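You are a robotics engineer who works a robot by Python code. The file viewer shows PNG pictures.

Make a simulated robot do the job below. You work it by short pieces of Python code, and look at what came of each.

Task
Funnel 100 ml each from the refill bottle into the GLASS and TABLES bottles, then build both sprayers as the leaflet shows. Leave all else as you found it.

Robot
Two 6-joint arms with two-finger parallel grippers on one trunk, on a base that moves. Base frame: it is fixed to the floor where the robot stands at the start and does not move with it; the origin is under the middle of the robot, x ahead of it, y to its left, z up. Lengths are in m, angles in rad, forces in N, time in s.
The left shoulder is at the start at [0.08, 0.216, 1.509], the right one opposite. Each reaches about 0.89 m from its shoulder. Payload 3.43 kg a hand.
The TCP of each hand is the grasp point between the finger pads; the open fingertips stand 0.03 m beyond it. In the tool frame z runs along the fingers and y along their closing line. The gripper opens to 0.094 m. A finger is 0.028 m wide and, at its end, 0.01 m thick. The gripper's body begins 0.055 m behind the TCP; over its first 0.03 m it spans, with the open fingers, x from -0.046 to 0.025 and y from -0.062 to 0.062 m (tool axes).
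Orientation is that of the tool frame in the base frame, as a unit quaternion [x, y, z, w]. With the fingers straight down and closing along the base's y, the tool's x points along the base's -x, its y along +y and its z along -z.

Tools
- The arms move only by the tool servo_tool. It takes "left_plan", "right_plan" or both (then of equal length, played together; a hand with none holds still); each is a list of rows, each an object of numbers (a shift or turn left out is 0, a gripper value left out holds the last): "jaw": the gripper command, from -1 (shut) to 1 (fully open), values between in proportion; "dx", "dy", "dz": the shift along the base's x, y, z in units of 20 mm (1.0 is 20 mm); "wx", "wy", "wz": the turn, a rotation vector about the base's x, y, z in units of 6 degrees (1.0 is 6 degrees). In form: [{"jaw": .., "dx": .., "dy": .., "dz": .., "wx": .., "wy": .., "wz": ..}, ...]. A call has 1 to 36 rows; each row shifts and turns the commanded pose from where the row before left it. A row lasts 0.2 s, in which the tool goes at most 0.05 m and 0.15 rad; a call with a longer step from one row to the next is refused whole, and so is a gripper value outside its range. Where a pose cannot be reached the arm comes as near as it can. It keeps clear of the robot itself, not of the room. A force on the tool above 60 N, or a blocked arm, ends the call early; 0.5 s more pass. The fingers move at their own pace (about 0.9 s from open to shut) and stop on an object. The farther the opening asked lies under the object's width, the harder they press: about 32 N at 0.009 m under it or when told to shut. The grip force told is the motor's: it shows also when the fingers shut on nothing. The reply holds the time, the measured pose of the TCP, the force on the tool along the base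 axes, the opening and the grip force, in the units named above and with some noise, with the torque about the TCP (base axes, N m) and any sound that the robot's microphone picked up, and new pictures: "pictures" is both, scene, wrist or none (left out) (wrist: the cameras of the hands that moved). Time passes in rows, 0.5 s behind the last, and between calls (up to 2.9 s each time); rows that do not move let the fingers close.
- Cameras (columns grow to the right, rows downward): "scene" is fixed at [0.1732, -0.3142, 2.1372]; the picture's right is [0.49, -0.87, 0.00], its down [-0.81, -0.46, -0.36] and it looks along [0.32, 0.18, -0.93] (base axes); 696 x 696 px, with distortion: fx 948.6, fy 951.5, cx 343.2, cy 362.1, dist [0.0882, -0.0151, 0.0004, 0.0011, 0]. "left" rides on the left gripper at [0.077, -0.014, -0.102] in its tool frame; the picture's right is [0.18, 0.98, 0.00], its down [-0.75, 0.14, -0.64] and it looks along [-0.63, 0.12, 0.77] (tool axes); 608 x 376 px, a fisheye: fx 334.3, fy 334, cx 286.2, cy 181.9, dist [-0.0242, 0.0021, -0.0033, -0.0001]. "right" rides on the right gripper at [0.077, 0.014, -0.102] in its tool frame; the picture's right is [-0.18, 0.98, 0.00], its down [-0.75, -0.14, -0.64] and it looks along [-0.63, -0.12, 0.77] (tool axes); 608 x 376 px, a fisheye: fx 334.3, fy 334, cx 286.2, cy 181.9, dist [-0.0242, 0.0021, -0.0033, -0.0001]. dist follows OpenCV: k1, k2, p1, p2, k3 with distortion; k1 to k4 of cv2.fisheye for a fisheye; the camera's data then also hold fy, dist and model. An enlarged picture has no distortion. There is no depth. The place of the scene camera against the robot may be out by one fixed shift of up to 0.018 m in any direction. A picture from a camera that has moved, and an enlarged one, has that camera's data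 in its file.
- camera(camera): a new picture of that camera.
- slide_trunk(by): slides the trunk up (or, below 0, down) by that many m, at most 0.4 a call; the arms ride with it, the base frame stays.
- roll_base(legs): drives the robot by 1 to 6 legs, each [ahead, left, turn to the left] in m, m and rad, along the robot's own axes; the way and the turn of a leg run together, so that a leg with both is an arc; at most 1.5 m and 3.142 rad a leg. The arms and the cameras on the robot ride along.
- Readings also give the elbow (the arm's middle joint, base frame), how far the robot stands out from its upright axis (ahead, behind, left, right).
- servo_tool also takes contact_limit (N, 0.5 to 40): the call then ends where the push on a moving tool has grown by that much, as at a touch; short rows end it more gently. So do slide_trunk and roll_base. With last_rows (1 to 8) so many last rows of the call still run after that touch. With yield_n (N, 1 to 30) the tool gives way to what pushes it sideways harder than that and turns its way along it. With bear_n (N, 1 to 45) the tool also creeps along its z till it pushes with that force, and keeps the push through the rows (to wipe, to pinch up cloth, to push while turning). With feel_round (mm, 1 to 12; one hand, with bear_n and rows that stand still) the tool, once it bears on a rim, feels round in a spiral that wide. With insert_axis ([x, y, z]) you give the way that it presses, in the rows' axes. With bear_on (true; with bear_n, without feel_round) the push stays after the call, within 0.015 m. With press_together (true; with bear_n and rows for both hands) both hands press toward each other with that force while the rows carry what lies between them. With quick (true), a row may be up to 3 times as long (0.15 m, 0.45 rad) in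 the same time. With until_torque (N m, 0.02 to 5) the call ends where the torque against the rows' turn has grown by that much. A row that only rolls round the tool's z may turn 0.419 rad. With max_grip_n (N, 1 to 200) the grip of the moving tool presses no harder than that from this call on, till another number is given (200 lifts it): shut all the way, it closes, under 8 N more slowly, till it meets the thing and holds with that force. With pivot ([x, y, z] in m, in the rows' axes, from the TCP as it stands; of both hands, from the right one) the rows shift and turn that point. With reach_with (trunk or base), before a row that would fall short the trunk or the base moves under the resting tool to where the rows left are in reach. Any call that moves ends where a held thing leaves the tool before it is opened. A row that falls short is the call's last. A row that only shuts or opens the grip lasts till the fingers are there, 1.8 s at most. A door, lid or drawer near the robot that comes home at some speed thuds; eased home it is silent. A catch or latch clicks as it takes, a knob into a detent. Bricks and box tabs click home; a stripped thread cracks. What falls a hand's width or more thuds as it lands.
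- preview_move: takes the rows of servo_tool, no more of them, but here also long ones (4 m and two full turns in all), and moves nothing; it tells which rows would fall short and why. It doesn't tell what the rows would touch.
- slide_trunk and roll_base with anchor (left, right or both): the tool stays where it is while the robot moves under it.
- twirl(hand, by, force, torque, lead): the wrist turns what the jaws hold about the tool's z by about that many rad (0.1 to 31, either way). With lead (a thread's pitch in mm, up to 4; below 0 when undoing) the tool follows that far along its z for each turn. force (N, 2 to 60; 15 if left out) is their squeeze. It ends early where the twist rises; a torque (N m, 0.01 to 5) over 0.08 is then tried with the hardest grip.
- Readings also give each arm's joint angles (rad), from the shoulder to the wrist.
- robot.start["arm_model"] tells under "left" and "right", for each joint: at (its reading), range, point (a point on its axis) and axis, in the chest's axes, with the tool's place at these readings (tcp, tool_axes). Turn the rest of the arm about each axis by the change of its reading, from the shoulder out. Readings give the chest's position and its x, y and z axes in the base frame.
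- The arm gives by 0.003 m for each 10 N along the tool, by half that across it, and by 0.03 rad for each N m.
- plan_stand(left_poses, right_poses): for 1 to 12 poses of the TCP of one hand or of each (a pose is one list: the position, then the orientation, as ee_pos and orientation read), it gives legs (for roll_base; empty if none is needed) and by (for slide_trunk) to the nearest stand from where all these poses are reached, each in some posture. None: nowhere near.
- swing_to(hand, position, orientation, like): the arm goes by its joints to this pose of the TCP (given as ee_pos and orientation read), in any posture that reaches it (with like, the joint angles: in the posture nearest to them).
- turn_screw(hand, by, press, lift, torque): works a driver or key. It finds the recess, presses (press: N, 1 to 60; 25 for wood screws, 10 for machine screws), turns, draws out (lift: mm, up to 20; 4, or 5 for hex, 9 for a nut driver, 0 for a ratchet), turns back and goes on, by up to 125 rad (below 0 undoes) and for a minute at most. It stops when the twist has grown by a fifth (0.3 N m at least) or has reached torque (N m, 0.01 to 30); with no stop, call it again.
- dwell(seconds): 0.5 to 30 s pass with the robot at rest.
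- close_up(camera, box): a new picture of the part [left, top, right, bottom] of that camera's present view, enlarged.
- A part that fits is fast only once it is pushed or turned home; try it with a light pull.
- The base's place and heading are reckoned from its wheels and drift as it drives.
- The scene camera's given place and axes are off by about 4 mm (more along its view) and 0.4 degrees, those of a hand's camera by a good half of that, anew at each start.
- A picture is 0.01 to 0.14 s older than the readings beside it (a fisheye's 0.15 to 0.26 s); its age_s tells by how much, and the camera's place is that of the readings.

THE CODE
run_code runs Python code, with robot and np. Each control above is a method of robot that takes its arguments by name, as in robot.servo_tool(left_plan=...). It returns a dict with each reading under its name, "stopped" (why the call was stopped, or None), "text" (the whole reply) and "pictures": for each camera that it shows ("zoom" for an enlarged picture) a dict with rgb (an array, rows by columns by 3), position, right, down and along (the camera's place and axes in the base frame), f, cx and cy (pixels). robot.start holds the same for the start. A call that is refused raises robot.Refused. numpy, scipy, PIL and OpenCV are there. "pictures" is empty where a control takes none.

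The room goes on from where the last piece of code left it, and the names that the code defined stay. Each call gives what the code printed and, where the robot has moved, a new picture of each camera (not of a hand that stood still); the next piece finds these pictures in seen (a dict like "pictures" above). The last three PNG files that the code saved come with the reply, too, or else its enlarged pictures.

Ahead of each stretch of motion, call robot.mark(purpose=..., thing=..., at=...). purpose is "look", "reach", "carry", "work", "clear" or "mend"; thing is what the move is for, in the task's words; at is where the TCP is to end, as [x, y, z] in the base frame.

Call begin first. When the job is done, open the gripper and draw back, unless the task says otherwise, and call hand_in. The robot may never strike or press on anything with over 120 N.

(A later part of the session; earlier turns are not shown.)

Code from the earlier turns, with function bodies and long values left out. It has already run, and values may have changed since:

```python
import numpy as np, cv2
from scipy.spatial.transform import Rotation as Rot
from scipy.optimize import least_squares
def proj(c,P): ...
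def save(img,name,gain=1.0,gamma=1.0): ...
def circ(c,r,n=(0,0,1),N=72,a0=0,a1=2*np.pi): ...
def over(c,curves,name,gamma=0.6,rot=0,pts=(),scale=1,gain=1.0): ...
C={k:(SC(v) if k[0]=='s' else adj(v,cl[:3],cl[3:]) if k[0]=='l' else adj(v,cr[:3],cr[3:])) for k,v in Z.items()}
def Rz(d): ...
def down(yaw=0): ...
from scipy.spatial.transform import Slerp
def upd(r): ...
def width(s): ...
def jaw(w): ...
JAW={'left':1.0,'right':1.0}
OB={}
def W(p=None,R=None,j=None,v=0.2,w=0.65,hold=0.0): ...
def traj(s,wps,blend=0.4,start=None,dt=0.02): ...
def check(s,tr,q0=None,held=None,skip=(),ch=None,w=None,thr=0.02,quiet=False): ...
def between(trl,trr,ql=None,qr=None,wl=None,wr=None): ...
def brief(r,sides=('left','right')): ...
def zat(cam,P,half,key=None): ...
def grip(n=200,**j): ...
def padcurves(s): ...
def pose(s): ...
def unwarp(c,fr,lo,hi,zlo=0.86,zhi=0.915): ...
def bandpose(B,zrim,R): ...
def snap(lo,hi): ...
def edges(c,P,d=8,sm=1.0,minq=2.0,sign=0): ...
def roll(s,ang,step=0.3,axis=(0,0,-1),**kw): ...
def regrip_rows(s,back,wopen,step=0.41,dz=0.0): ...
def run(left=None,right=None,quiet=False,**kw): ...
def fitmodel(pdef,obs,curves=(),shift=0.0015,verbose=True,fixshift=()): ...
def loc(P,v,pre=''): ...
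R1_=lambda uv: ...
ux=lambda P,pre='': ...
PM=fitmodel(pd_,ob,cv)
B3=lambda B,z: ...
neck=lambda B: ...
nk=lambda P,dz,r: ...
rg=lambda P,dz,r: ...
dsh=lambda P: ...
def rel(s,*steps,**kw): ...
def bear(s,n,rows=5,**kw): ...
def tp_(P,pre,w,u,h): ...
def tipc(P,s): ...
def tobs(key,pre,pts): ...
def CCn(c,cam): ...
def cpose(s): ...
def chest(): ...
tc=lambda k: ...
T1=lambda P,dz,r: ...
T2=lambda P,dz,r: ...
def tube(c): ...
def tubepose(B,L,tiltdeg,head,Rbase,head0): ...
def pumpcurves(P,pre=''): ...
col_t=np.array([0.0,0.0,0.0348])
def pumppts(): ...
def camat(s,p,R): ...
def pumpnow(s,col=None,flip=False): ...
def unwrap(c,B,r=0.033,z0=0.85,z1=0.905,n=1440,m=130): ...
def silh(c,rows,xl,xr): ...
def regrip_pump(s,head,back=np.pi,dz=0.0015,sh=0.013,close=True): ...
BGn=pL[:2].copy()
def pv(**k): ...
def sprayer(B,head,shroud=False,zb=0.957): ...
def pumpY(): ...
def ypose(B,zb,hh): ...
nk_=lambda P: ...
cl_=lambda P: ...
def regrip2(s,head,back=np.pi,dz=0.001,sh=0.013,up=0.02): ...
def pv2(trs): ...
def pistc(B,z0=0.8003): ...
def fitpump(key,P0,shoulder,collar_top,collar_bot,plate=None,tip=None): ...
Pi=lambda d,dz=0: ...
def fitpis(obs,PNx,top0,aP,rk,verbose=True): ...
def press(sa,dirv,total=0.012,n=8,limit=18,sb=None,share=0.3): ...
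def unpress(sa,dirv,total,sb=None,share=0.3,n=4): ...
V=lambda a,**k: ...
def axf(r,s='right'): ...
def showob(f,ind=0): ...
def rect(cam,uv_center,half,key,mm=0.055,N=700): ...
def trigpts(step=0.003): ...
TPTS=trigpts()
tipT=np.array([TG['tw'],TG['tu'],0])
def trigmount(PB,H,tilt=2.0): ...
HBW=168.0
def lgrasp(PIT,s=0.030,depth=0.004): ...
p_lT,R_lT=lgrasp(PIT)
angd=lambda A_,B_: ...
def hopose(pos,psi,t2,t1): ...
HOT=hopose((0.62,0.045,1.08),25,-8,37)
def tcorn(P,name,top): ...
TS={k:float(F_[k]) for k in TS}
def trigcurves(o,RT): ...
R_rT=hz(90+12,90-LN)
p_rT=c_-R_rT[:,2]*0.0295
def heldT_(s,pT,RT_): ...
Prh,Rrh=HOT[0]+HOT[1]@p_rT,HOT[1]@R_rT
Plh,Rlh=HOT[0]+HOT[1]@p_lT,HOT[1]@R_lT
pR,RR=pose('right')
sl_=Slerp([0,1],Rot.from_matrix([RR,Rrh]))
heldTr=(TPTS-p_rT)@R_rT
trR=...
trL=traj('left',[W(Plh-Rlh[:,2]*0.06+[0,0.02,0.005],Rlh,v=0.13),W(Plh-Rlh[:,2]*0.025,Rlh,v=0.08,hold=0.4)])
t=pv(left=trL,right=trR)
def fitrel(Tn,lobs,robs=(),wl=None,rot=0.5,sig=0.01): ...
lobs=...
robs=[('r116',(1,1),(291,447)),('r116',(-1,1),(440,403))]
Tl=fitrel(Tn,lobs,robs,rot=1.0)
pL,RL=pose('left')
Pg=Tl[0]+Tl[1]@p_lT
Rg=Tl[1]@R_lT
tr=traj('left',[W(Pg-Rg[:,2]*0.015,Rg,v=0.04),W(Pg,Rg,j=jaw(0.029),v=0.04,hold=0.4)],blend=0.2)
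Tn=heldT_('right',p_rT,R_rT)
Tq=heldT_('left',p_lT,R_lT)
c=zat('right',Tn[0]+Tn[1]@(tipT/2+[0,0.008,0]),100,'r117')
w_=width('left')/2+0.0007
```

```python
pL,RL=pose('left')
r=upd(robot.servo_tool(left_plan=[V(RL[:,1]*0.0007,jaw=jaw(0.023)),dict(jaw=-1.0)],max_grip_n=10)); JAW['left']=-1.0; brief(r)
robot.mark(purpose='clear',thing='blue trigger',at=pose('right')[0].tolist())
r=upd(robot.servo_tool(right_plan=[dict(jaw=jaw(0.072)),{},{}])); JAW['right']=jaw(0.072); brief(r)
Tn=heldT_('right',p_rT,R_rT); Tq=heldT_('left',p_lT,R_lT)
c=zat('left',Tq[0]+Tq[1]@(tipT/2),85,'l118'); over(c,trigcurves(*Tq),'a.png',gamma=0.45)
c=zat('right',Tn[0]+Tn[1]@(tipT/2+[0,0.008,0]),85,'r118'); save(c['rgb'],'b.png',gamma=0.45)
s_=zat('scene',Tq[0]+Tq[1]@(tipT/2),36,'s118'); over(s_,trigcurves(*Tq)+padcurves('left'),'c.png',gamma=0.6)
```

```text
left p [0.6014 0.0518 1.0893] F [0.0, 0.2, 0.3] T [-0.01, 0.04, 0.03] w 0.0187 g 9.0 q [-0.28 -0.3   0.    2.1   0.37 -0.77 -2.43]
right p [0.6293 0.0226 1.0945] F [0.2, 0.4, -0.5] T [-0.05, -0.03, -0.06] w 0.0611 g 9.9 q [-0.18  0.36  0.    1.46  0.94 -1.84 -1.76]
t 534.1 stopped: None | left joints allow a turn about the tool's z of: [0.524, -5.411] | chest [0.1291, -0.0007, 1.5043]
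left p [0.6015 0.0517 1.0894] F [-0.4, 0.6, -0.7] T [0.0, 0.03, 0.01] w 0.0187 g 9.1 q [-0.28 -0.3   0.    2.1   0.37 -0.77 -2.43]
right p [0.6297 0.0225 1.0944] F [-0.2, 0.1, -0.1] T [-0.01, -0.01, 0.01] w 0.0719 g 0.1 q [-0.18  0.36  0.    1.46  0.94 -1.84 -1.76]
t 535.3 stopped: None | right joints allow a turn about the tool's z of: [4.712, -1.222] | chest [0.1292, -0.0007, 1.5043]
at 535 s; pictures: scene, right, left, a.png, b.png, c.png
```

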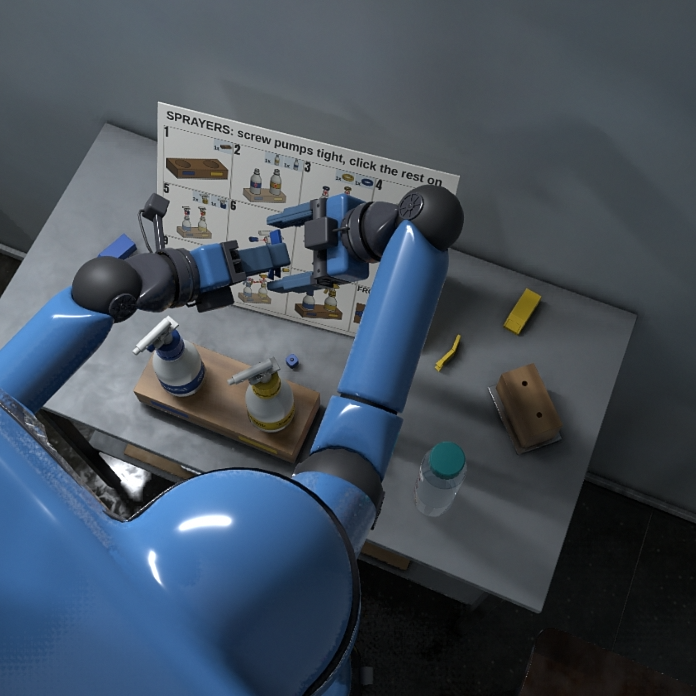

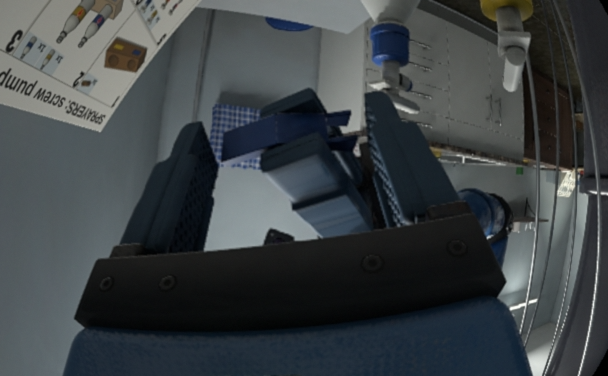

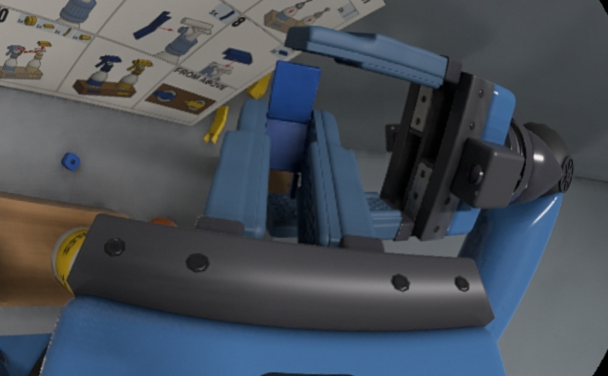

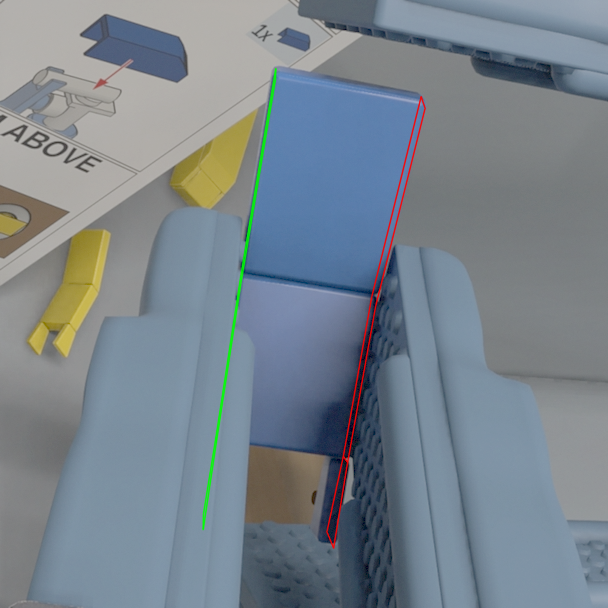

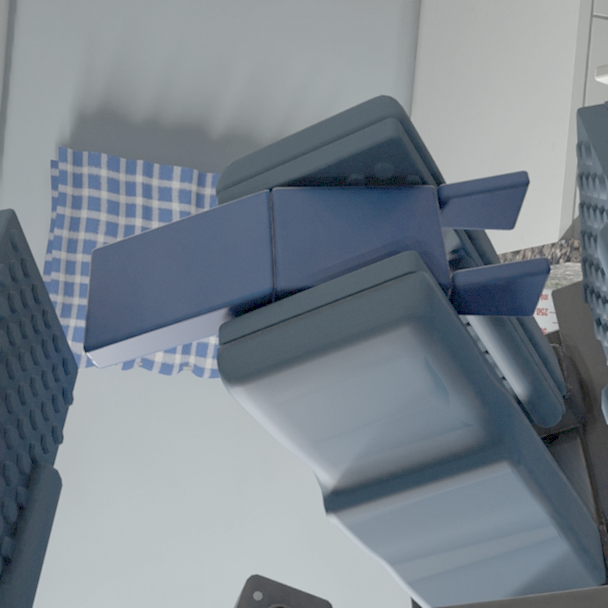

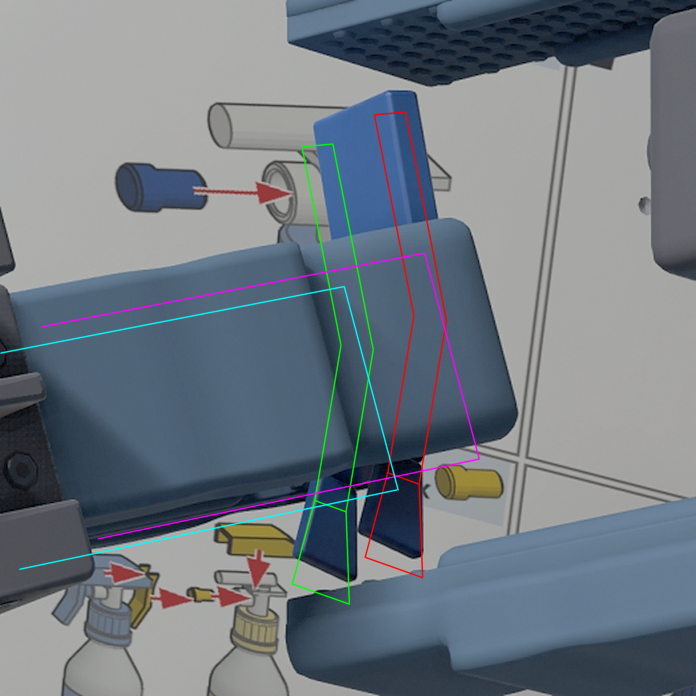

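```python
TS['W']=0.0186; TW=TS['W']
pR,RR=pose('right'); pL,RL=pose('left')
PBL=dict(x=BGn[0],y=BGn[1],z=0.9575,a=HBW)
pd_=dict(x=(BGn[0],0.005),y=(BGn[1],0.005),z=(0.9578,0.0005),a=(HBW,5))
ob=[('s112',lambda P:loc(P,[PM['pu0'],PM['pw'],PM['pz']]),(473,221)),('s112',lambda P:loc(P,[PM['pu0'],-PM['pw'],PM['pz']]),(370,136)),('s112',lambda P:loc(P,[PM['pu1'],PM['pw'],PM['pz']]),(299,388)),('s112',lambda P:loc(P,[PM['b2'],0,PM['bz']]),(34,509)),('s112',lambda P:loc(P,[PM['pu'],0.0072,PM['bz']]),(163,451))]
PBL=fitmodel(pd_,ob); PBb=np.array([PBL['x'],PBL['y'],PBL['z']]); HBW=PBL['a']; uB=Rz(HBW)[:,0]
OB['bspray']=sprayer(PBb,HBW,zb=PBb[2])
def trigmount(PB,H,tilt=2.0):
    u=Rz(H)[:,0]; R=np.c_[[0,0,-1.],u,np.cross([0,0,-1.],u)]@Rz(tilt); return PB+u*0.0311+[0,0,0.0591]-R@np.array([0.0047,-0.0005,0]),R
Tm=trigmount(PBb,HBW); Rm=Tm[1]@R_lT; Pm=Tm[0]+Tm[1]@p_lT
heldTl=(TPTS-p_lT)@R_lT; sl_=Slerp([0,1],Rot.from_matrix([RL,Rm])); S_=lambda f:sl_(f).as_matrix()
trL=traj('left',[W(pL,hold=0.3),W([0.55,0.095,1.115],S_(0.15),v=0.15),W([0.46,0.14,1.125],S_(0.6),v=0.15),W(Pm+uB*0.036+[0,0,0.06],S_(0.92),v=0.15),W(Pm+uB*0.032+[0,0,0.005],Rm,v=0.1),W(Pm+uB*0.028,Rm,v=0.05,hold=0.3)])
qL=check('left',trL,held=heldTl,w=0.019,thr=0.03)
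Rhd=down(HBW); Phd=PBb+[0,0,0.0353]-uB*0.003; sr_=Slerp([0,1],Rot.from_matrix([RR,Rhd]))
trR=traj('right',[W(pR-RR[:,2]*0.035,v=0.08),W([0.62,0.02,1.09],sr_(0.35).as_matrix(),j=jaw(0.06),v=0.12),W([0.585,0.10,1.03],sr_(0.85).as_matrix(),v=0.12),W(Phd-uB*0.05+[0,0,0.008],Rhd,v=0.1),W(Phd,Rhd,v=0.07,hold=0.3)])
qR=check('right',trR,thr=0.03); between(trL,trR,wl=0.019); print(len(trL),len(trR),pv(left=trL,right=trR))
```

```text
{'x': (0.4842, 0.0002), 'y': (0.1391, 0.0002), 'z': (0.9578, 0.0005), 'a': (167.6297, 0.2891)}
shifts []
[('s112', (473, 221), [-1.5, -0.2]), ('s112', (370, 136), [1.2, -1.7]), ('s112', (299, 388), [-3.8, 2.9]), ('s112', (34, 509), [0.3, -2.5]), ('s112', (163, 451), [2.1, 2.3])]
left rows 25 ikerr 0.0000@17 margin 0.13 max dq 0.51 q_end [-0.7  -0.88  0.    2.13 -1.06 -0.48  1.26]
   near: [('fing', 'bspray', np.float64(5.0), 22), ('held', 'bspray', np.float64(7.7), 24)]
right rows 21 ikerr 0.0000@10 margin 0.04 max dq 0.11 q_end [-0.9   0.28  0.    1.51  0.   -1.79 -2.03]
   near: [('fing', 'bspray', np.float64(10.5), 18), ('fing', 'glass', np.float64(11.3), 21), ('body', 'bspray', np.float64(25.2), 20)]
   between arms (np.float64(0.0064), 17, 'fing', 'body')
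26 22 ok
at 535 s; pictures: scene
```

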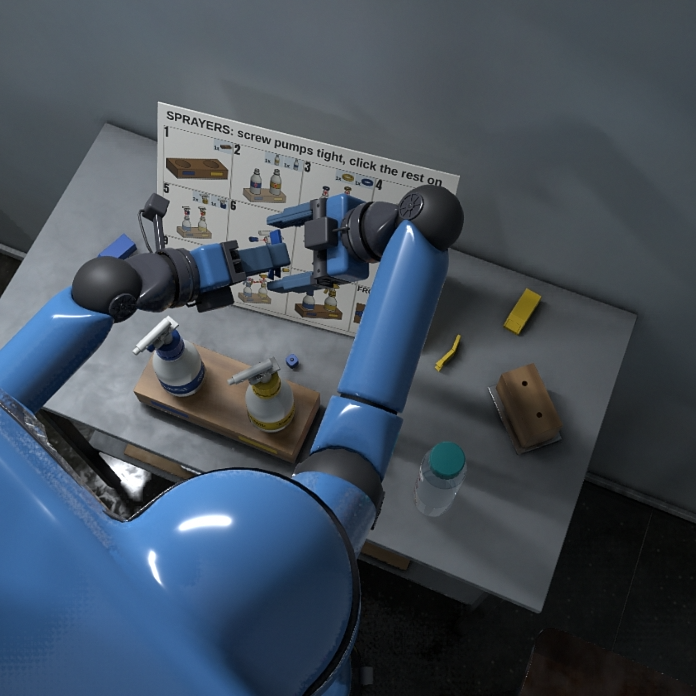

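```python
trL=traj('left',[W(pL,hold=0.3),W([0.55,0.095,1.115],S_(0.15),v=0.15),W([0.45,0.14,1.12],S_(0.6),v=0.15),W(Pm+uB*0.043+[0,0,0.06],S_(0.92),v=0.15),W(Pm+uB*0.041+[0,0,0.002],Rm,v=0.1),W(Pm+uB*0.03,Rm,v=0.05,hold=0.3)])
qL=check('left',trL,held=heldTl,w=0.019,thr=0.03)
trR=traj('right',[W(pR-RR[:,2]*0.035,v=0.07),W([0.63,0.015,1.09],sr_(0.3).as_matrix(),j=jaw(0.06),v=0.08,w=0.4),W([0.60,0.095,1.03],sr_(0.85).as_matrix(),v=0.09,w=0.45),W(Phd-uB*0.055+[0,0,0.008],Rhd,v=0.07),W(Phd,Rhd,v=0.06,hold=0.3)])
qR=check('right',trR,thr=0.03); between(trL[4:],trR[4:],wl=0.019); t=pv(left=trL,right=trR); print(len(trL),len(trR),t)
if t=='ok':
    robot.mark(purpose='carry',thing='blue trigger',at=trL[-1][0].tolist())
    r=run(left=trL,right=trR)
    PN=pumpnow('right',col=np.array([-0.003,0,0.0353])); print(PN)
    c2=zat('right',loc(PN,[0,0,0.015]),70,'r119'); over(c2,pumpcurves(PN)+padcurves('right'),'b.png',gamma=0.5)
    Tq=heldT_('left',p_lT,R_lT)
    c=zat('left',loc(PBL,[0.04,0,0.045]),70,'l119'); over(c,trigcurves(*Tq)+pumpcurves(PBL),'a.png',gamma=0.45)
```

```text
left rows 25 ikerr 0.0000@17 margin 0.14 max dq 0.54 q_end [-0.73 -0.89  0.    2.13 -1.08 -0.5   1.3 ]
   near: [('fing', 'bspray', np.float64(8.7), 24), ('held', 'bspray', np.float64(9.7), 24)]
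right rows 28 ikerr 0.0000@1 margin 0.06 max dq 0.08 q_end [-0.9   0.28  0.    1.51  0.   -1.79 -2.03]
   near: [('fing', 'bspray', np.float64(10.5), 25), ('fing', 'glass', np.float64(11.3), 27), ('body', 'bspray', np.float64(25.2), 27)]
   between arms (np.float64(0.0292), 0, 'fing', 'fing')
26 29 ok
left p [0.4066 0.156  1.0065] F [0.2, 0.3, -0.7] T [-0.03, 0.01, -0.02] w 0.0187 g 9.2 q [-0.75 -0.89  0.    2.13 -1.08 -0.52  1.31]
right p [0.4925 0.1376 0.9902] F [0.7, 1.1, 1.1] T [0.03, 0.0, 0.03] w 0.0602 g 0.1 q [-0.9   0.27  0.    1.51  0.   -1.78 -2.03]
t 541.1 stopped: None | left joints allow a turn about the tool's z of: [4.189, -1.745] / right joints allow a turn about the tool's z of: [4.887, -0.873] | chest [0.1293, -0.0004, 1.5057]
   left err mm [ 1.3  0.6 -0.6] deg [0.25 0.09 0.03]
   right err mm [ 0.4  0.4 -2. ] deg [ 0.26 -0.06  0.06]
{'x': np.float64(0.48469506846197447), 'y': np.float64(0.1396138076759561), 'z': np.float64(0.9558131349831526), 'a': np.float64(167.69305206174937)}
at 541 s; pictures: scene, right, left, b.png, a.png
```

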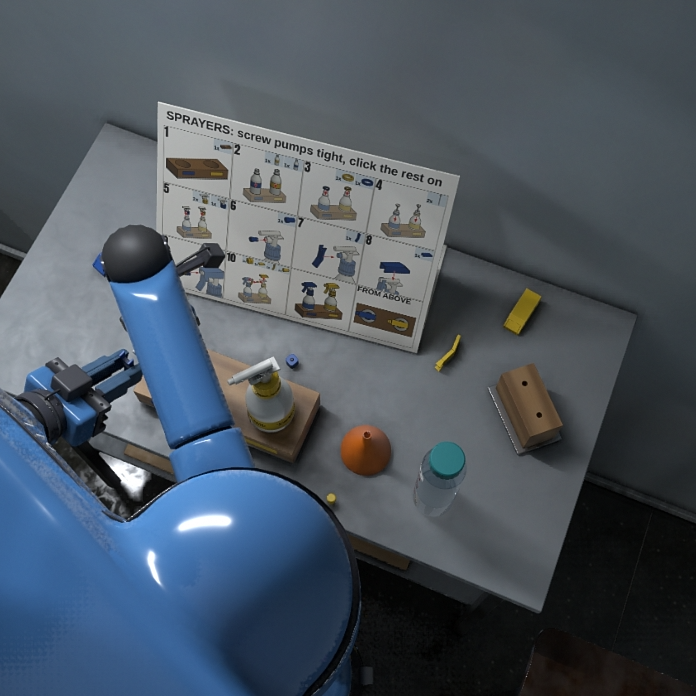

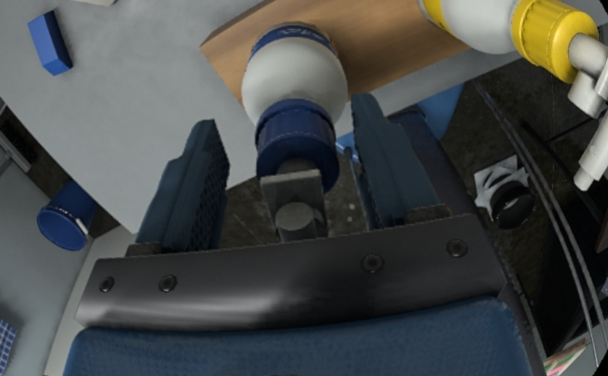

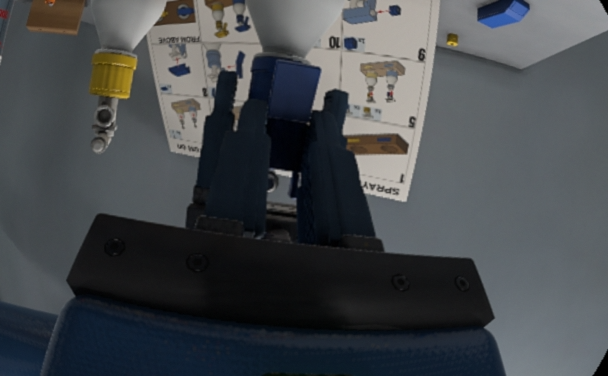

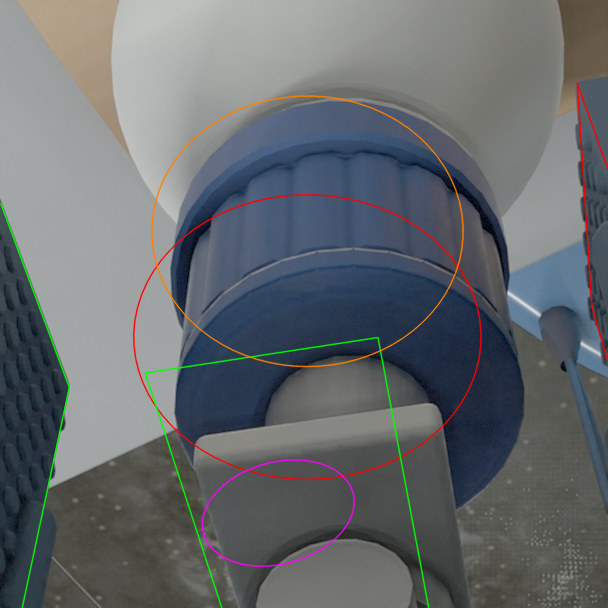

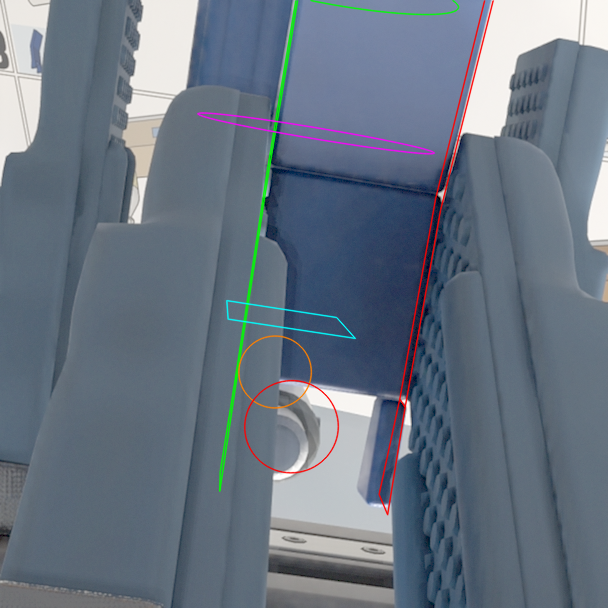

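```python
for s in ('left','right'): print(s, np.round(pose(s)[0],4), np.round(pose(s)[1],3).tolist(), width(s) if callable(width) else width)
print(PBb,HBW, col_t)
c=zat('right',PBb+[0,0,0.035],70,'r120')
P0=dict(x=PBb[0],y=PBb[1],z=PBb[2],a=HBW)
over(c,pumpcurves(P0)+padcurves('right') if True else [], 'a.png')
save(c['rgb'],'b.png',gamma=0.6)
print(c['rgb'].shape)
```

```text
left [0.4034 0.1577 1.0057] [[-0.49, 0.214, 0.845], [0.111, 0.977, -0.183], [-0.865, 0.004, -0.502]] 0.0187
right [0.4876 0.1388 0.9911] [[0.977, -0.213, 0.001], [-0.213, -0.977, 0.004], [0.0, -0.005, -1.0]] 0.0602
[0.4842 0.1391 0.9578] 167.6296556338748 [0.     0.     0.0348]
(608, 608, 3)
at 541 s; pictures: a.png, b.png
```

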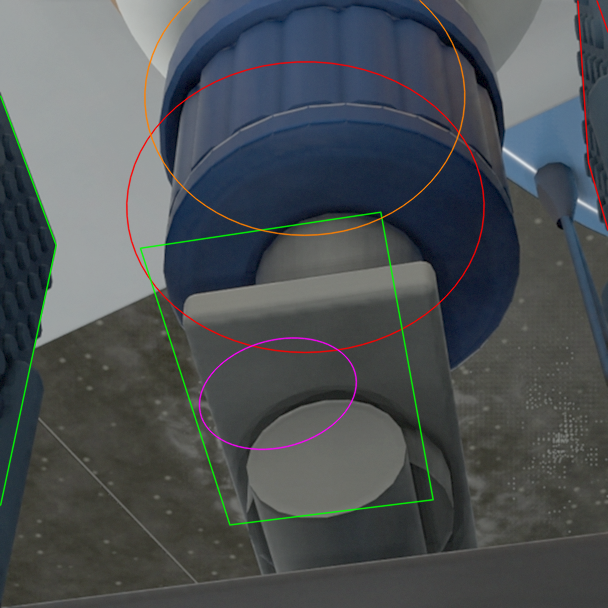

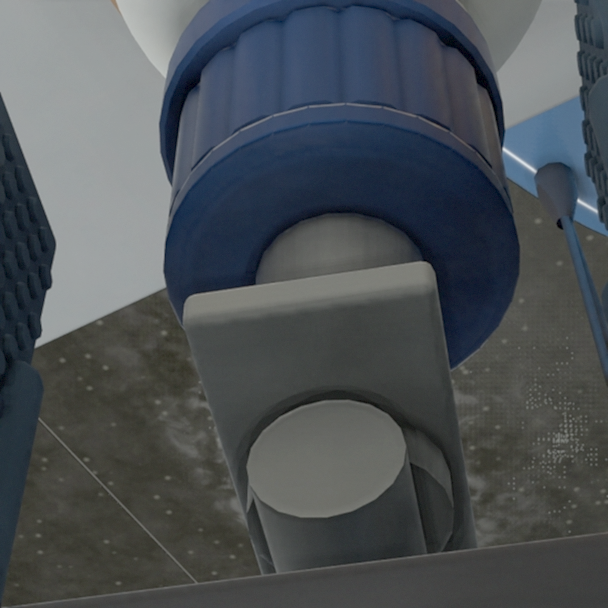

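```python
print(PM)
key='r120'
pd_=dict(x=(P0['x'],0.01),y=(P0['y'],0.01),z=(P0['z'],0.01),a=(P0['a'],5))
ob=[(key,lambda P:loc(P,[PM['b0'],0,PM['bz']]),(327,458))]
cv=[(key,lambda P:circ(loc(P,[0,0,PM['hc']-0.001]),PM['rc'],N=180),[(164,265),(170,305),(519,255),(508,305),(470,352),(330,118),(230,158),(440,138)]),
    (key,lambda P:circ(loc(P,[PM['b0'],0,PM['bz']]),PM['rb'],Rz(P['a'])[:,0],N=90),[(248,470),(327,400),(405,447),(327,517),(275,420),(380,498)]),
    (key,lambda P:loc(P,[[PM['pu0'],PM['pw'],PM['pz']],[PM['pu0'],-PM['pw'],PM['pz']]]),[(220,313),(400,287)]),
    (key,lambda P:loc(P,[[PM['pu0'],PM['pw'],PM['pz']],[PM['pu1'],PM['pw'],PM['pz']]]),[]),]
Pf=fitmodel(pd_,ob,[c_ for c_ in cv if c_[2]],fixshift=(key,))
over(C[key],pumpcurves(Pf),'a.png')
p,R=pose('right'); print('col in tool',np.round(R.T@(np.array([Pf['x'],Pf['y'],Pf['z']])-p)*1000,1))
```

```text
{'x': np.float64(0.5078365964753772), 'y': np.float64(0.27517545747189065), 'z': np.float64(0.8003376427603501), 'a': np.float64(-34.683519226385314), 'hc': np.float64(0.021181312182089462), 'rc': np.float64(0.017815294709243708), 'pu0': np.float64(-0.019826504413004164), 'pu1': np.float64(0.012252814482275453), 'pw': np.float64(0.009281910739713), 'pz': np.float64(0.04946292906135618), 'bz': np.float64(0.05914661894100302), 'b0': np.float64(-0.012102897240159472), 'b1': np.float64(0.039707676404844225), 'b2': np.float64(0.04725940512412572), 'pu': np.float64(0.031055815591991984), 'pv': np.float64(0.0059956468171780426), 'rb': np.float64(0.005894774443728438), 'yx': np.float64(0.8523688458546221), 'yy': np.float64(-0.3301603331693345), 'yz': np.float64(0.8005192775765224), 'ya': np.float64(156.37858121312826), 'cz': np.float64(0.03873438334131298), 'cu': np.float64(0.02162420831736908), 'cr': np.float64(0.008260519849809583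), 'ci': np.float64(0.005654272530353723)}
{'x': (0.4778, 0.0004), 'y': (0.1377, 0.0001), 'z': (0.9596, 0.0004), 'a': (167.8186, 0.6367)}
shifts []
[('r120', (327, 458), [-0.1, 1.4]), ('r120', 'curve', [3.1, 6.9, 1.7, 3.6, 3.6, -1.5, -6.8, 0.1]), ('r120', 'curve', [-2.4, -5.1, -0.7, 1.5, -5.2, -0.7]), ('r120', 'curve', [-0.3, -0.6])]
col in tool [-9.3  3.3 31.5]
at 541 s; pictures: a.png
```

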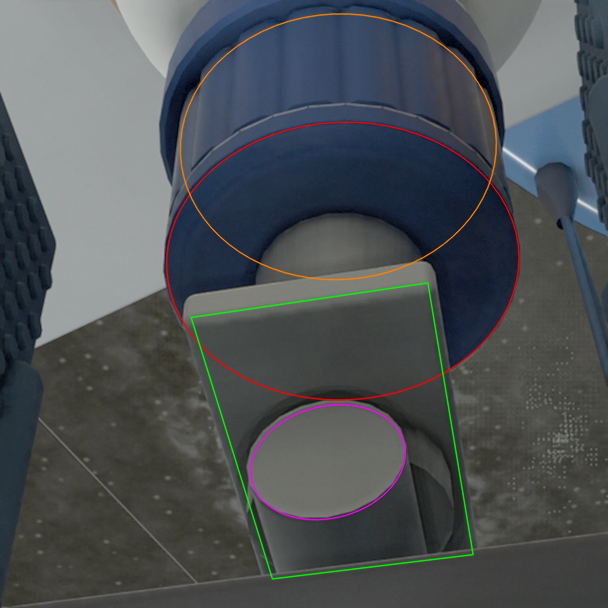

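```python
p,R=pose('right'); d=R@np.array([-0.0048,0.0033,-0.003])
robot.mark(purpose='reach',thing='blue pump collar (counter-hold)',at=list(map(float,p+d)))
r=upd(robot.servo_tool(right_plan=[V(d/2,jaw=float(jaw(0.052))),V(d/2,jaw=float(jaw(0.044)))])); brief(r,('right',))
r=grip(n=15,right=-1)
c=zat('right',np.array([Pf['x'],Pf['y'],Pf['z']])+[0,0,0.035],70,'r121')
over(c,pumpcurves(Pf)+padcurves('right'),'a.png')
Tq=heldT_('left',p_lT,R_lT)
c=zat('left',PBb+uB*0.031+[0,0,0.059],60,'l121')
over(c,pumpcurves(P0)+trigcurves(*Tq),'b.png'); save(c['rgb'],'c.png',gamma=0.6)
```

```text
right p [0.4862 0.1344 0.9938] F [-0.3, 0.6, -0.4] T [-0.03, 0.01, 0.0] w 0.051 g 0.1 q [-0.9   0.26  0.    1.54  0.   -1.79 -2.02]
t 542.0 stopped: None | right joints allow a turn about the tool's z of: [4.887, -0.873] | chest [0.1295, -0.0002, 1.5057]
right p [0.4876 0.134  0.9933] F [-0.5, 0.6, -0.4] T [-0.04, 0.0, 0.03] w 0.035 g 14.8 q [-0.9   0.26  0.    1.53  0.   -1.79 -2.02]
t 543.3 stopped: None | right joints allow a turn about the tool's z of: [4.887, -0.873] | chest [0.1296, -0.0001, 1.5057]
at 543 s; pictures: scene, right, a.png, b.png, c.png
```

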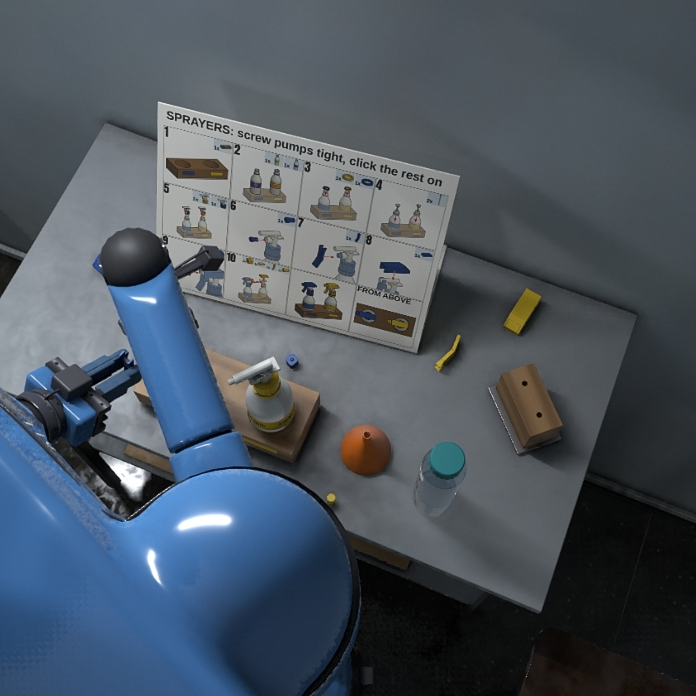

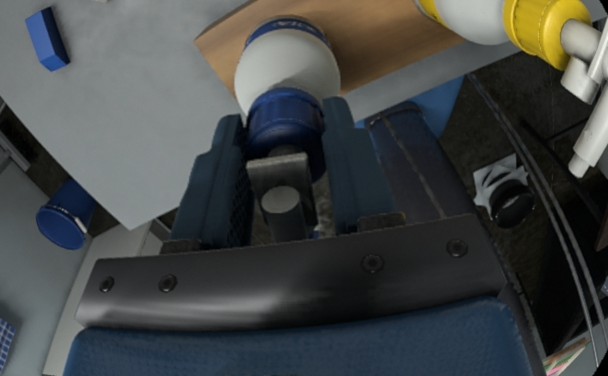

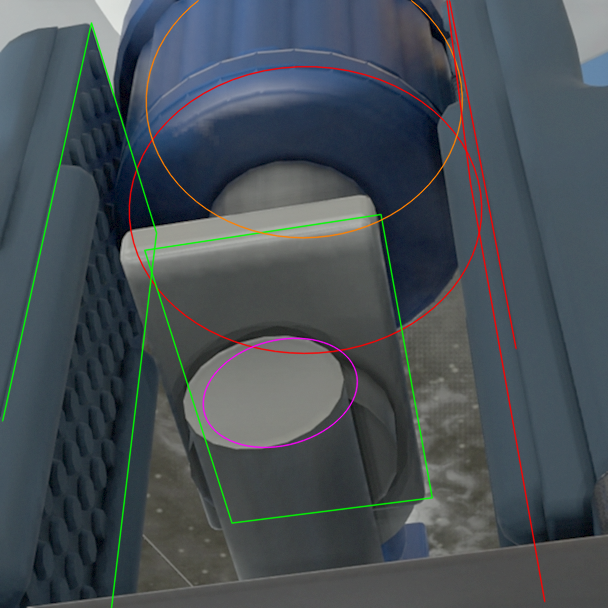

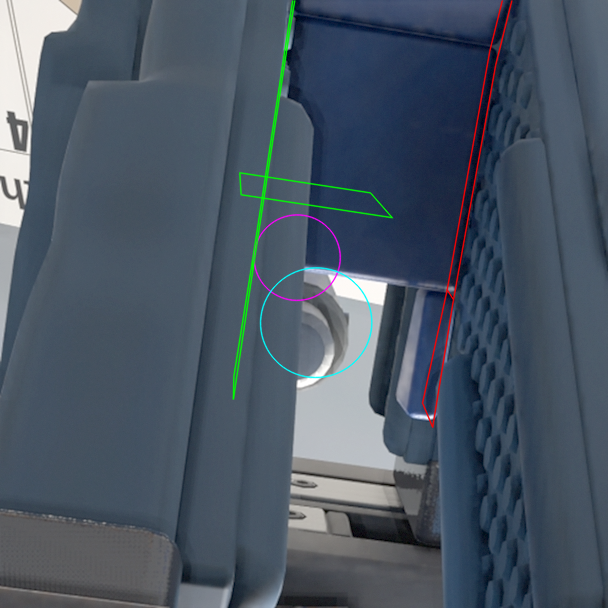

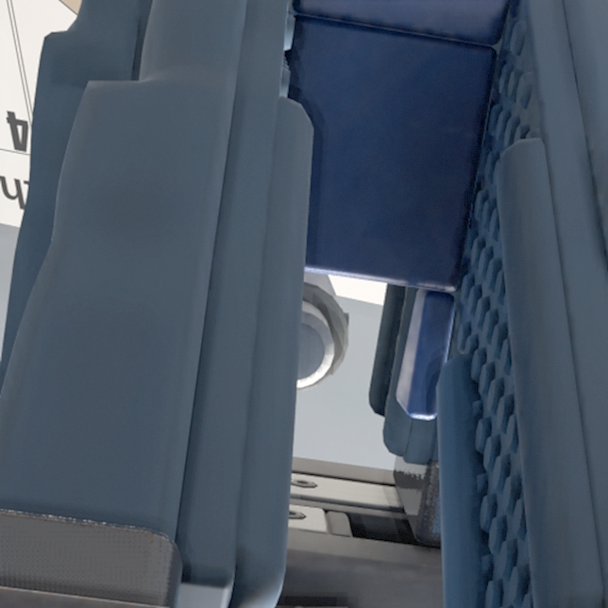

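```python
key='l121'
from PIL import Image
im=C[key]['rgb'][240:440,270:470]; save(np.array(Image.fromarray(im).resize((1000,1000),Image.BICUBIC)),'a.png',gamma=0.7)
Tq=heldT_('left',p_lT,R_lT); print(Tq, TS)
print(trigmount(PBb,HBW))
c=zat('left',PBb+uB*0.042+[0,0,0.059],32,'l122'); save(c['rgb'],'b.png',gamma=0.7)
```

```text
(array([0.4257, 0.153 , 1.021 ]), array([[-0.0358, -0.9763,  0.2136],
       [ 0.0117,  0.2134,  0.9769],
       [-0.9993,  0.0374,  0.0038]])) {'ang': 23.5140365468666, 't': 0.0024047710635716948, 'l1': 0.011944754796140511, 'l2': 0.034056095151249875, 'l3': 0.026962494880423883, 'e1': 0.005143577059966552, 'e2': 0.003613354803534981, 'W': 0.0186}
(array([0.4535, 0.1458, 1.0216]), array([[-0.0341, -0.9762,  0.2142],
       [ 0.0075,  0.2141,  0.9768],
       [-0.9994,  0.0349,  0.    ]]))
at 543 s; pictures: a.png, b.png
```

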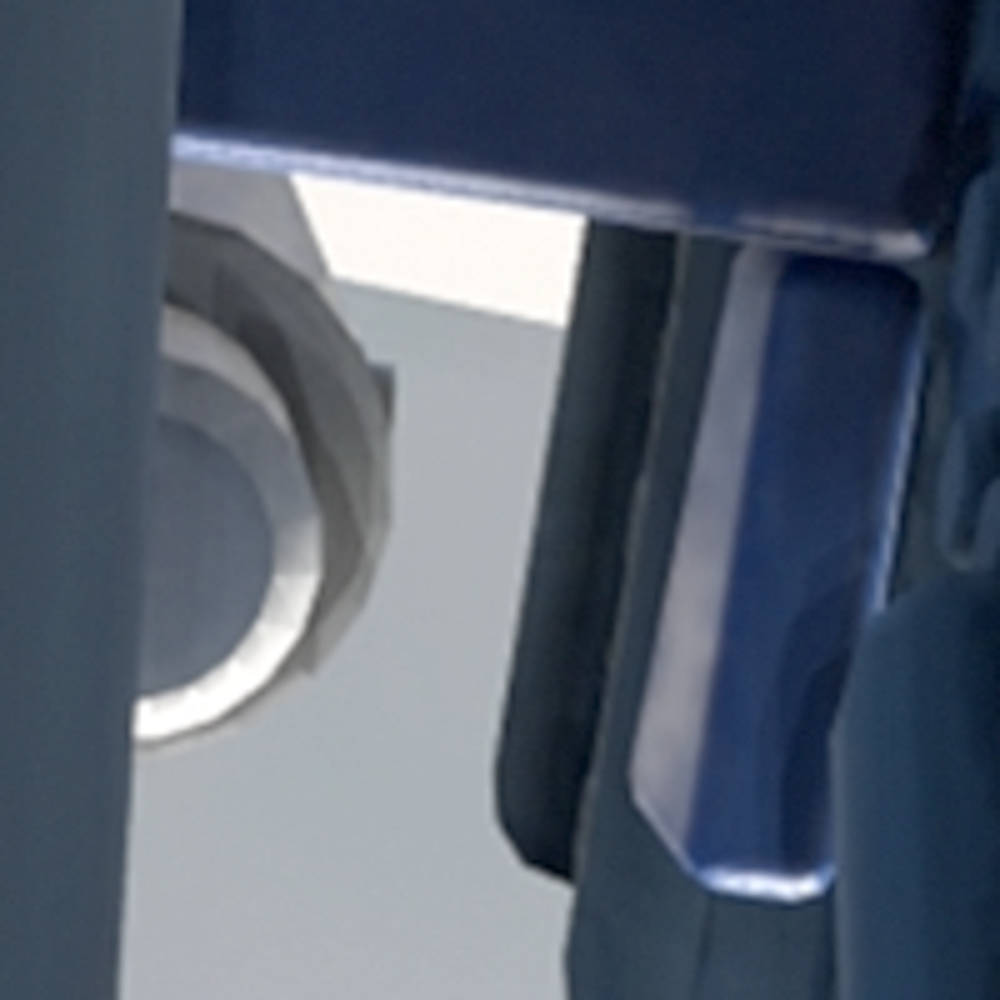

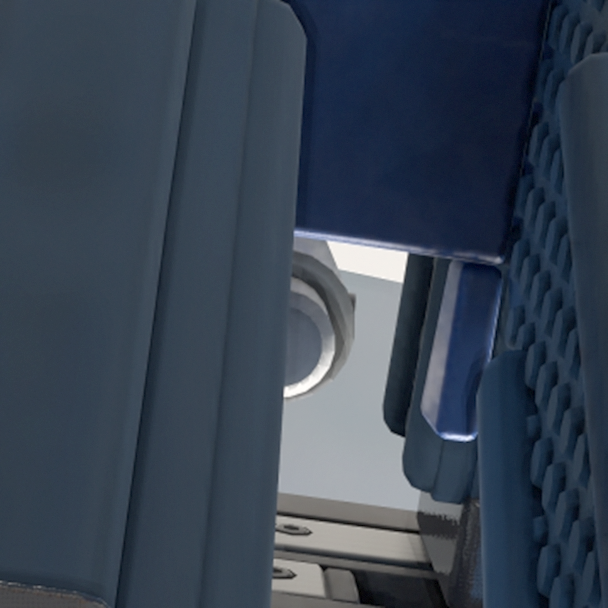

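```python
key='l121'; f5=lambda L:[(270+x/5,240+y/5) for x,y in L]
tipuv=f5([(240,385),(300,455),(323,550),(300,640),(230,710),(140,745)]); shuv=f5([(170,213),(260,245),(340,320),(382,430),(385,520),(362,610),(310,678)])
vB=np.cross([0,0,1.],uB)
def PP(P): 
    b=PBb+uB*P['u']+vB*P['v']+np.array([0,0,P['h']]); return dict(x=b[0],y=b[1],z=b[2],a=HBW)
F=fitmodel(dict(u=(0,0.002),v=(0,0.005),h=(0,0.005),rt=(0.0042,0.0002)),[],[(key,lambda P:circ(loc(PP(P),[PM['b2'],0,PM['bz']]),P['rt'],uB,N=90),tipuv),(key,lambda P:circ(loc(PP(P),[PM['b1'],0,PM['bz']]),PM['rb'],uB,N=90),shuv)],fixshift=(key,))
Pl=PP(F); PBl2=np.array([Pl['x'],Pl['y'],Pl['z']])
o,RT=heldT_('left',p_lT,R_lT)
# ear boxes
def ears(o,RT,th=0.0027):
    out=[]
    for sgn in (1,-1):
        for off in (TW/2,TW/2-th):
            q=np.array([tcorn(TS,n,1) for n in('rr','er','ef','rf','rr')]); q[:,2]=sgn*off; out.append(o+q@RT.T)
    return out
print(np.round(np.array([tcorn(TS,n,1) for n in('rr','er','ef','rf','bf','tf','tr','br')])*1000,1))
over(C['l122'],[circ(loc(Pl,[PM['b2'],0,PM['bz']]),F['rt'],uB),circ(loc(Pl,[PM['b1'],0,PM['bz']]),PM['rb'],uB)]+ears(o,RT),'a.png')
Tm=trigmount(PBl2,HBW); d=Tm[0]-o; print('to go u,v,h',np.round([d@uB*1000,d@vB*1000,d[2]*1000],1))
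```

```text
{'u': (0.0003, 0.0017), 'v': (0.0023, 0.0002), 'h': (0.0018, 0.0003), 'rt': (0.004, 0.0001)}
shifts []
[('l121', 'curve', [0.4, -0.2, -0.3, -0.2, -0.7, 0.3]), ('l121', 'curve', [-0.2, 0.5, 0.3, -0.7, -0.4, 1.0, 1.0])]
[[11.9 -2.4  9.3]
 [ 0.  -5.1  9.3]
 [ 0.   3.6  9.3]
 [11.9  2.4  9.3]
 [33.6  2.4  9.3]
 [57.8 13.   9.3]
 [59.7  8.6  9.3]
 [34.6 -2.4  9.3]]
to go u,v,h [-28.4   3.3   2.5]
at 543 s; pictures: a.png
```

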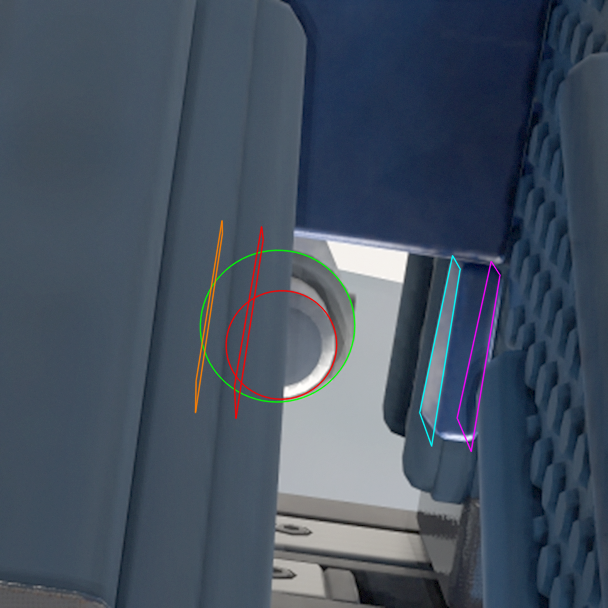

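```python
p,R=pose('left'); dd=vB*0.0032+np.array([0,0,0.0025])
robot.mark(purpose='carry',thing='blue trigger onto the pump',at=list(map(float,p+dd-uB*0.0284)))
r=upd(robot.servo_tool(left_plan=[V(dd*0.6-uB*0.003),V(dd*0.4-uB*0.004),V(-uB*0.004),{},{}])); brief(r)
c=zat('left',PBl2+uB*0.042+[0,0,0.059],32,'l123')
o,RT=heldT_('left',p_lT,R_lT)
over(c,[circ(loc(Pl,[PM['b2'],0,PM['bz']]),F['rt'],uB),circ(loc(Pl,[PM['b1'],0,PM['bz']]),PM['rb'],uB)]+ears(o,RT),'a.png'); save(c['rgb'],'b.png',gamma=0.7)
d=Tm[0]-o; print('to go u,v,h',np.round([d@uB*1000,d@vB*1000,d[2]*1000],1))
```

```text
left p [0.4147 0.1502 1.0103] F [-0.1, -0.4, 0.0] T [0.0, 0.02, -0.01] w 0.0187 g 8.7 q [-0.71 -0.86  0.    2.14 -1.01 -0.51  1.21]
right p [0.4875 0.134  0.9933] F [-0.6, 0.8, 0.6] T [0.0, -0.02, 0.02] w 0.0348 g 15.6 q [-0.9   0.26  0.    1.53  0.   -1.79 -2.02]
t 544.4 stopped: None | left joints allow a turn about the tool's z of: [4.189, -1.745] | chest [0.1293, -0.0003, 1.5057]
to go u,v,h [-18.4  -1.   -1.6]
at 544 s; pictures: scene, left, a.png, b.png
```

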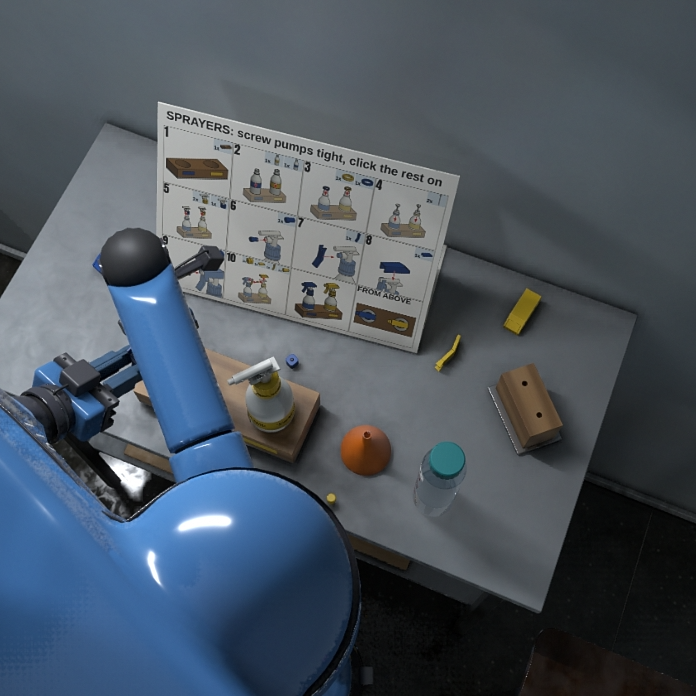

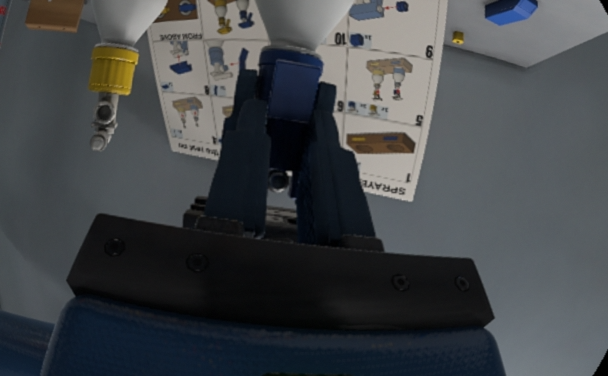

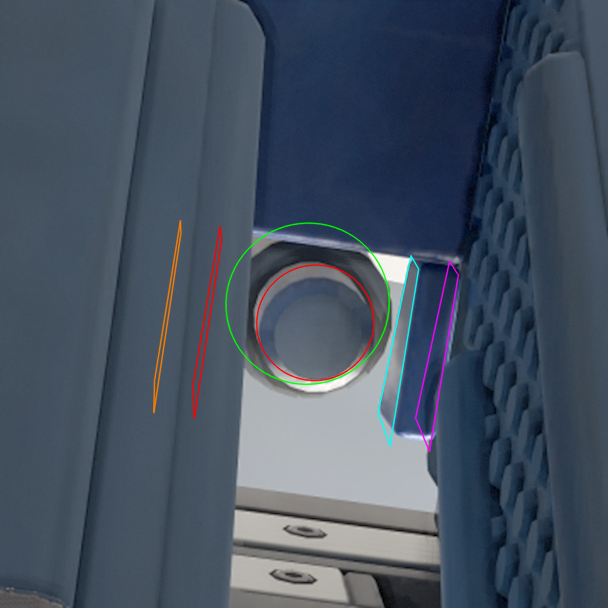

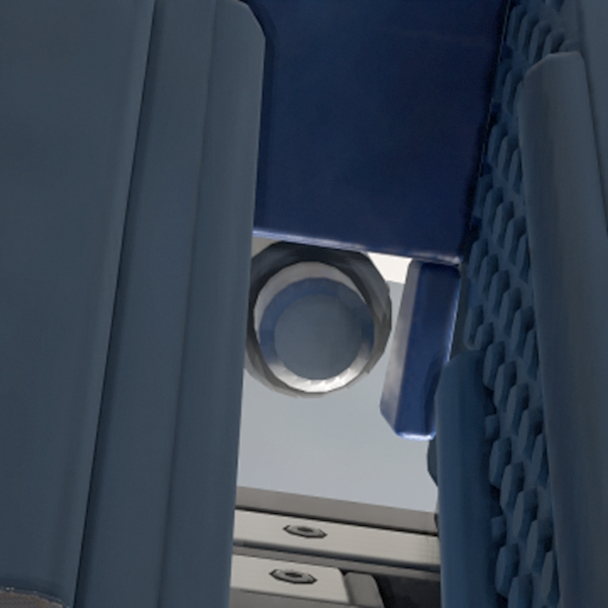

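```python
key='l123'
im=C[key]['rgb'][220:460,220:460]; save(np.array(Image.fromarray(im).resize((960,960),Image.BICUBIC)),'a.png',gamma=0.7)
```

```text
at 544 s; pictures: a.png
```

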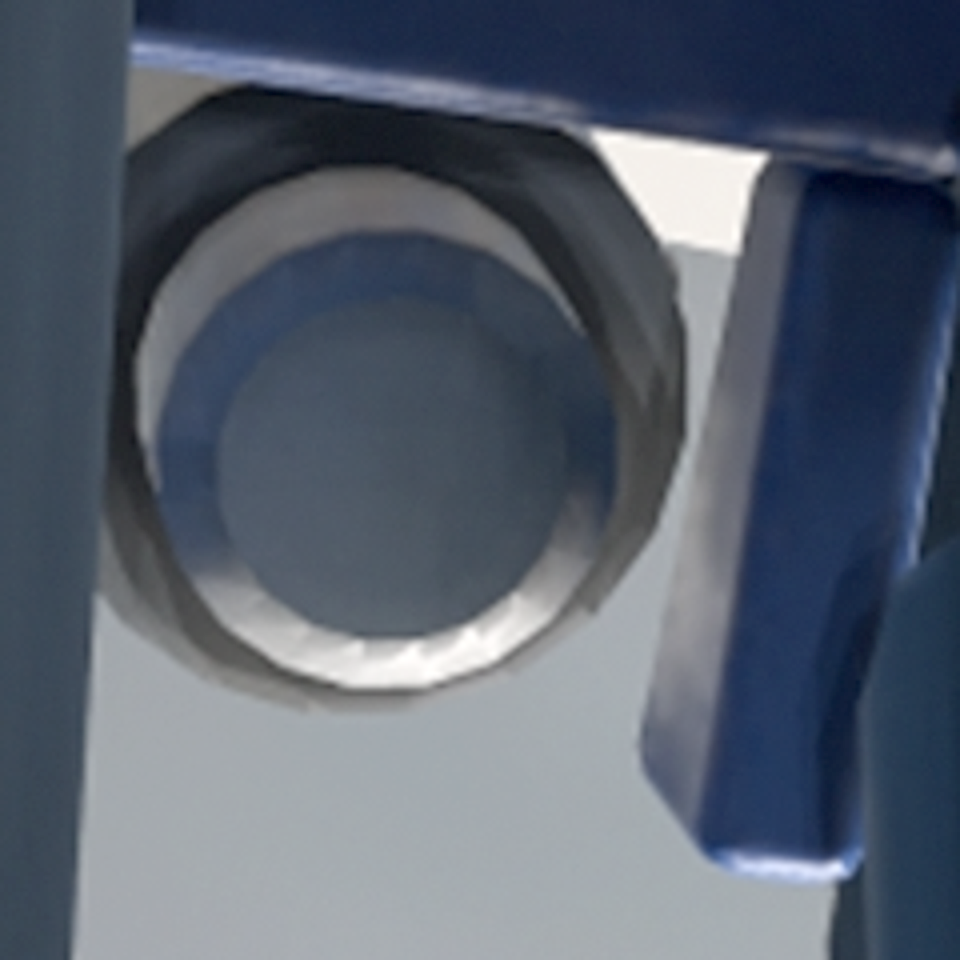

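```python
f4=lambda L:[(220+x/4,220+y/4) for x,y in L]
tip2=f4([(157,460),(618,460),(388,228),(388,690),(228,298),(550,296),(228,622),(550,622)]); base2=f4([(135,390),(365,165),(205,230),(470,195)]); sh2=f4([(685,400),(598,605),(350,708),(140,635),(670,265)])
cv=[(key,lambda P:circ(loc(PP(P),[PM['b2'],0,PM['bz']]),P['rt'],uB,N=90),tip2),(key,lambda P:circ(loc(PP(P),[PM['b1'],0,PM['bz']]),P['rt'],uB,N=90),base2),(key,lambda P:circ(loc(PP(P),[PM['b1'],0,PM['bz']]),PM['rb'],uB,N=90),sh2)]
F2=fitmodel(dict(u=(0,0.002),v=(0,0.005),h=(0,0.005),rt=(0.0042,0.0002)),[],cv,fixshift=(key,))
Pl=PP(F2); PBl2=np.array([Pl['x'],Pl['y'],Pl['z']])
# tool pose as of that picture
cam=C[key]; print([k for k in cam])
o,RT=heldT_('left',p_lT,R_lT); Tm=trigmount(PBl2,HBW); d=Tm[0]-o; print('to go u,v,h',np.round([d@uB*1000,d@vB*1000,d[2]*1000],1))
# inner face of the visible ear
for uv,nm in [((220+640/4,220+755/4),'er'),((220+700/4,220+850/4),'ef'),((220+805/4,220+175/4),'rf')]:
    q=np.array(tcorn(TS,nm,1)); best=min(np.arange(0.004,0.009,0.0001),key=lambda z:abs(proj(cam,o+RT@np.array([q[0],q[1],z]))[0][0]-uv[0])); print(nm,round(best*1000,1),np.round(proj(cam,o+RT@np.array([q[0],q[1],best]))[0]-uv,1))
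```

```text
{'u': (0.0021, 0.0016), 'v': (0.0021, 0.0002), 'h': (0.0023, 0.0003), 'rt': (0.004, 0.0001)}
shifts []
[('l123', 'curve', [0.0, -0.6, 1.3, 0.1, 0.2, -0.1, -1.0, -0.1]), ('l123', 'curve', [0.4, -0.0, -0.5, -0.3]), ('l123', 'curve', [-0.2, 0.8, 0.3, 1.1, 0.9])]
['position', 'right', 'down', 'along', 'f', 'cx', 'cy', 'age_s', 'rgb']
to go u,v,h [-16.7  -1.1  -1.1]
er 6.8 [0.4 3.8]
ef 7.0 [ 0.4 13.7]
rf 6.8 [-0.2  5.3]
at 544 s; pictures: none, as the robot has not moved
```

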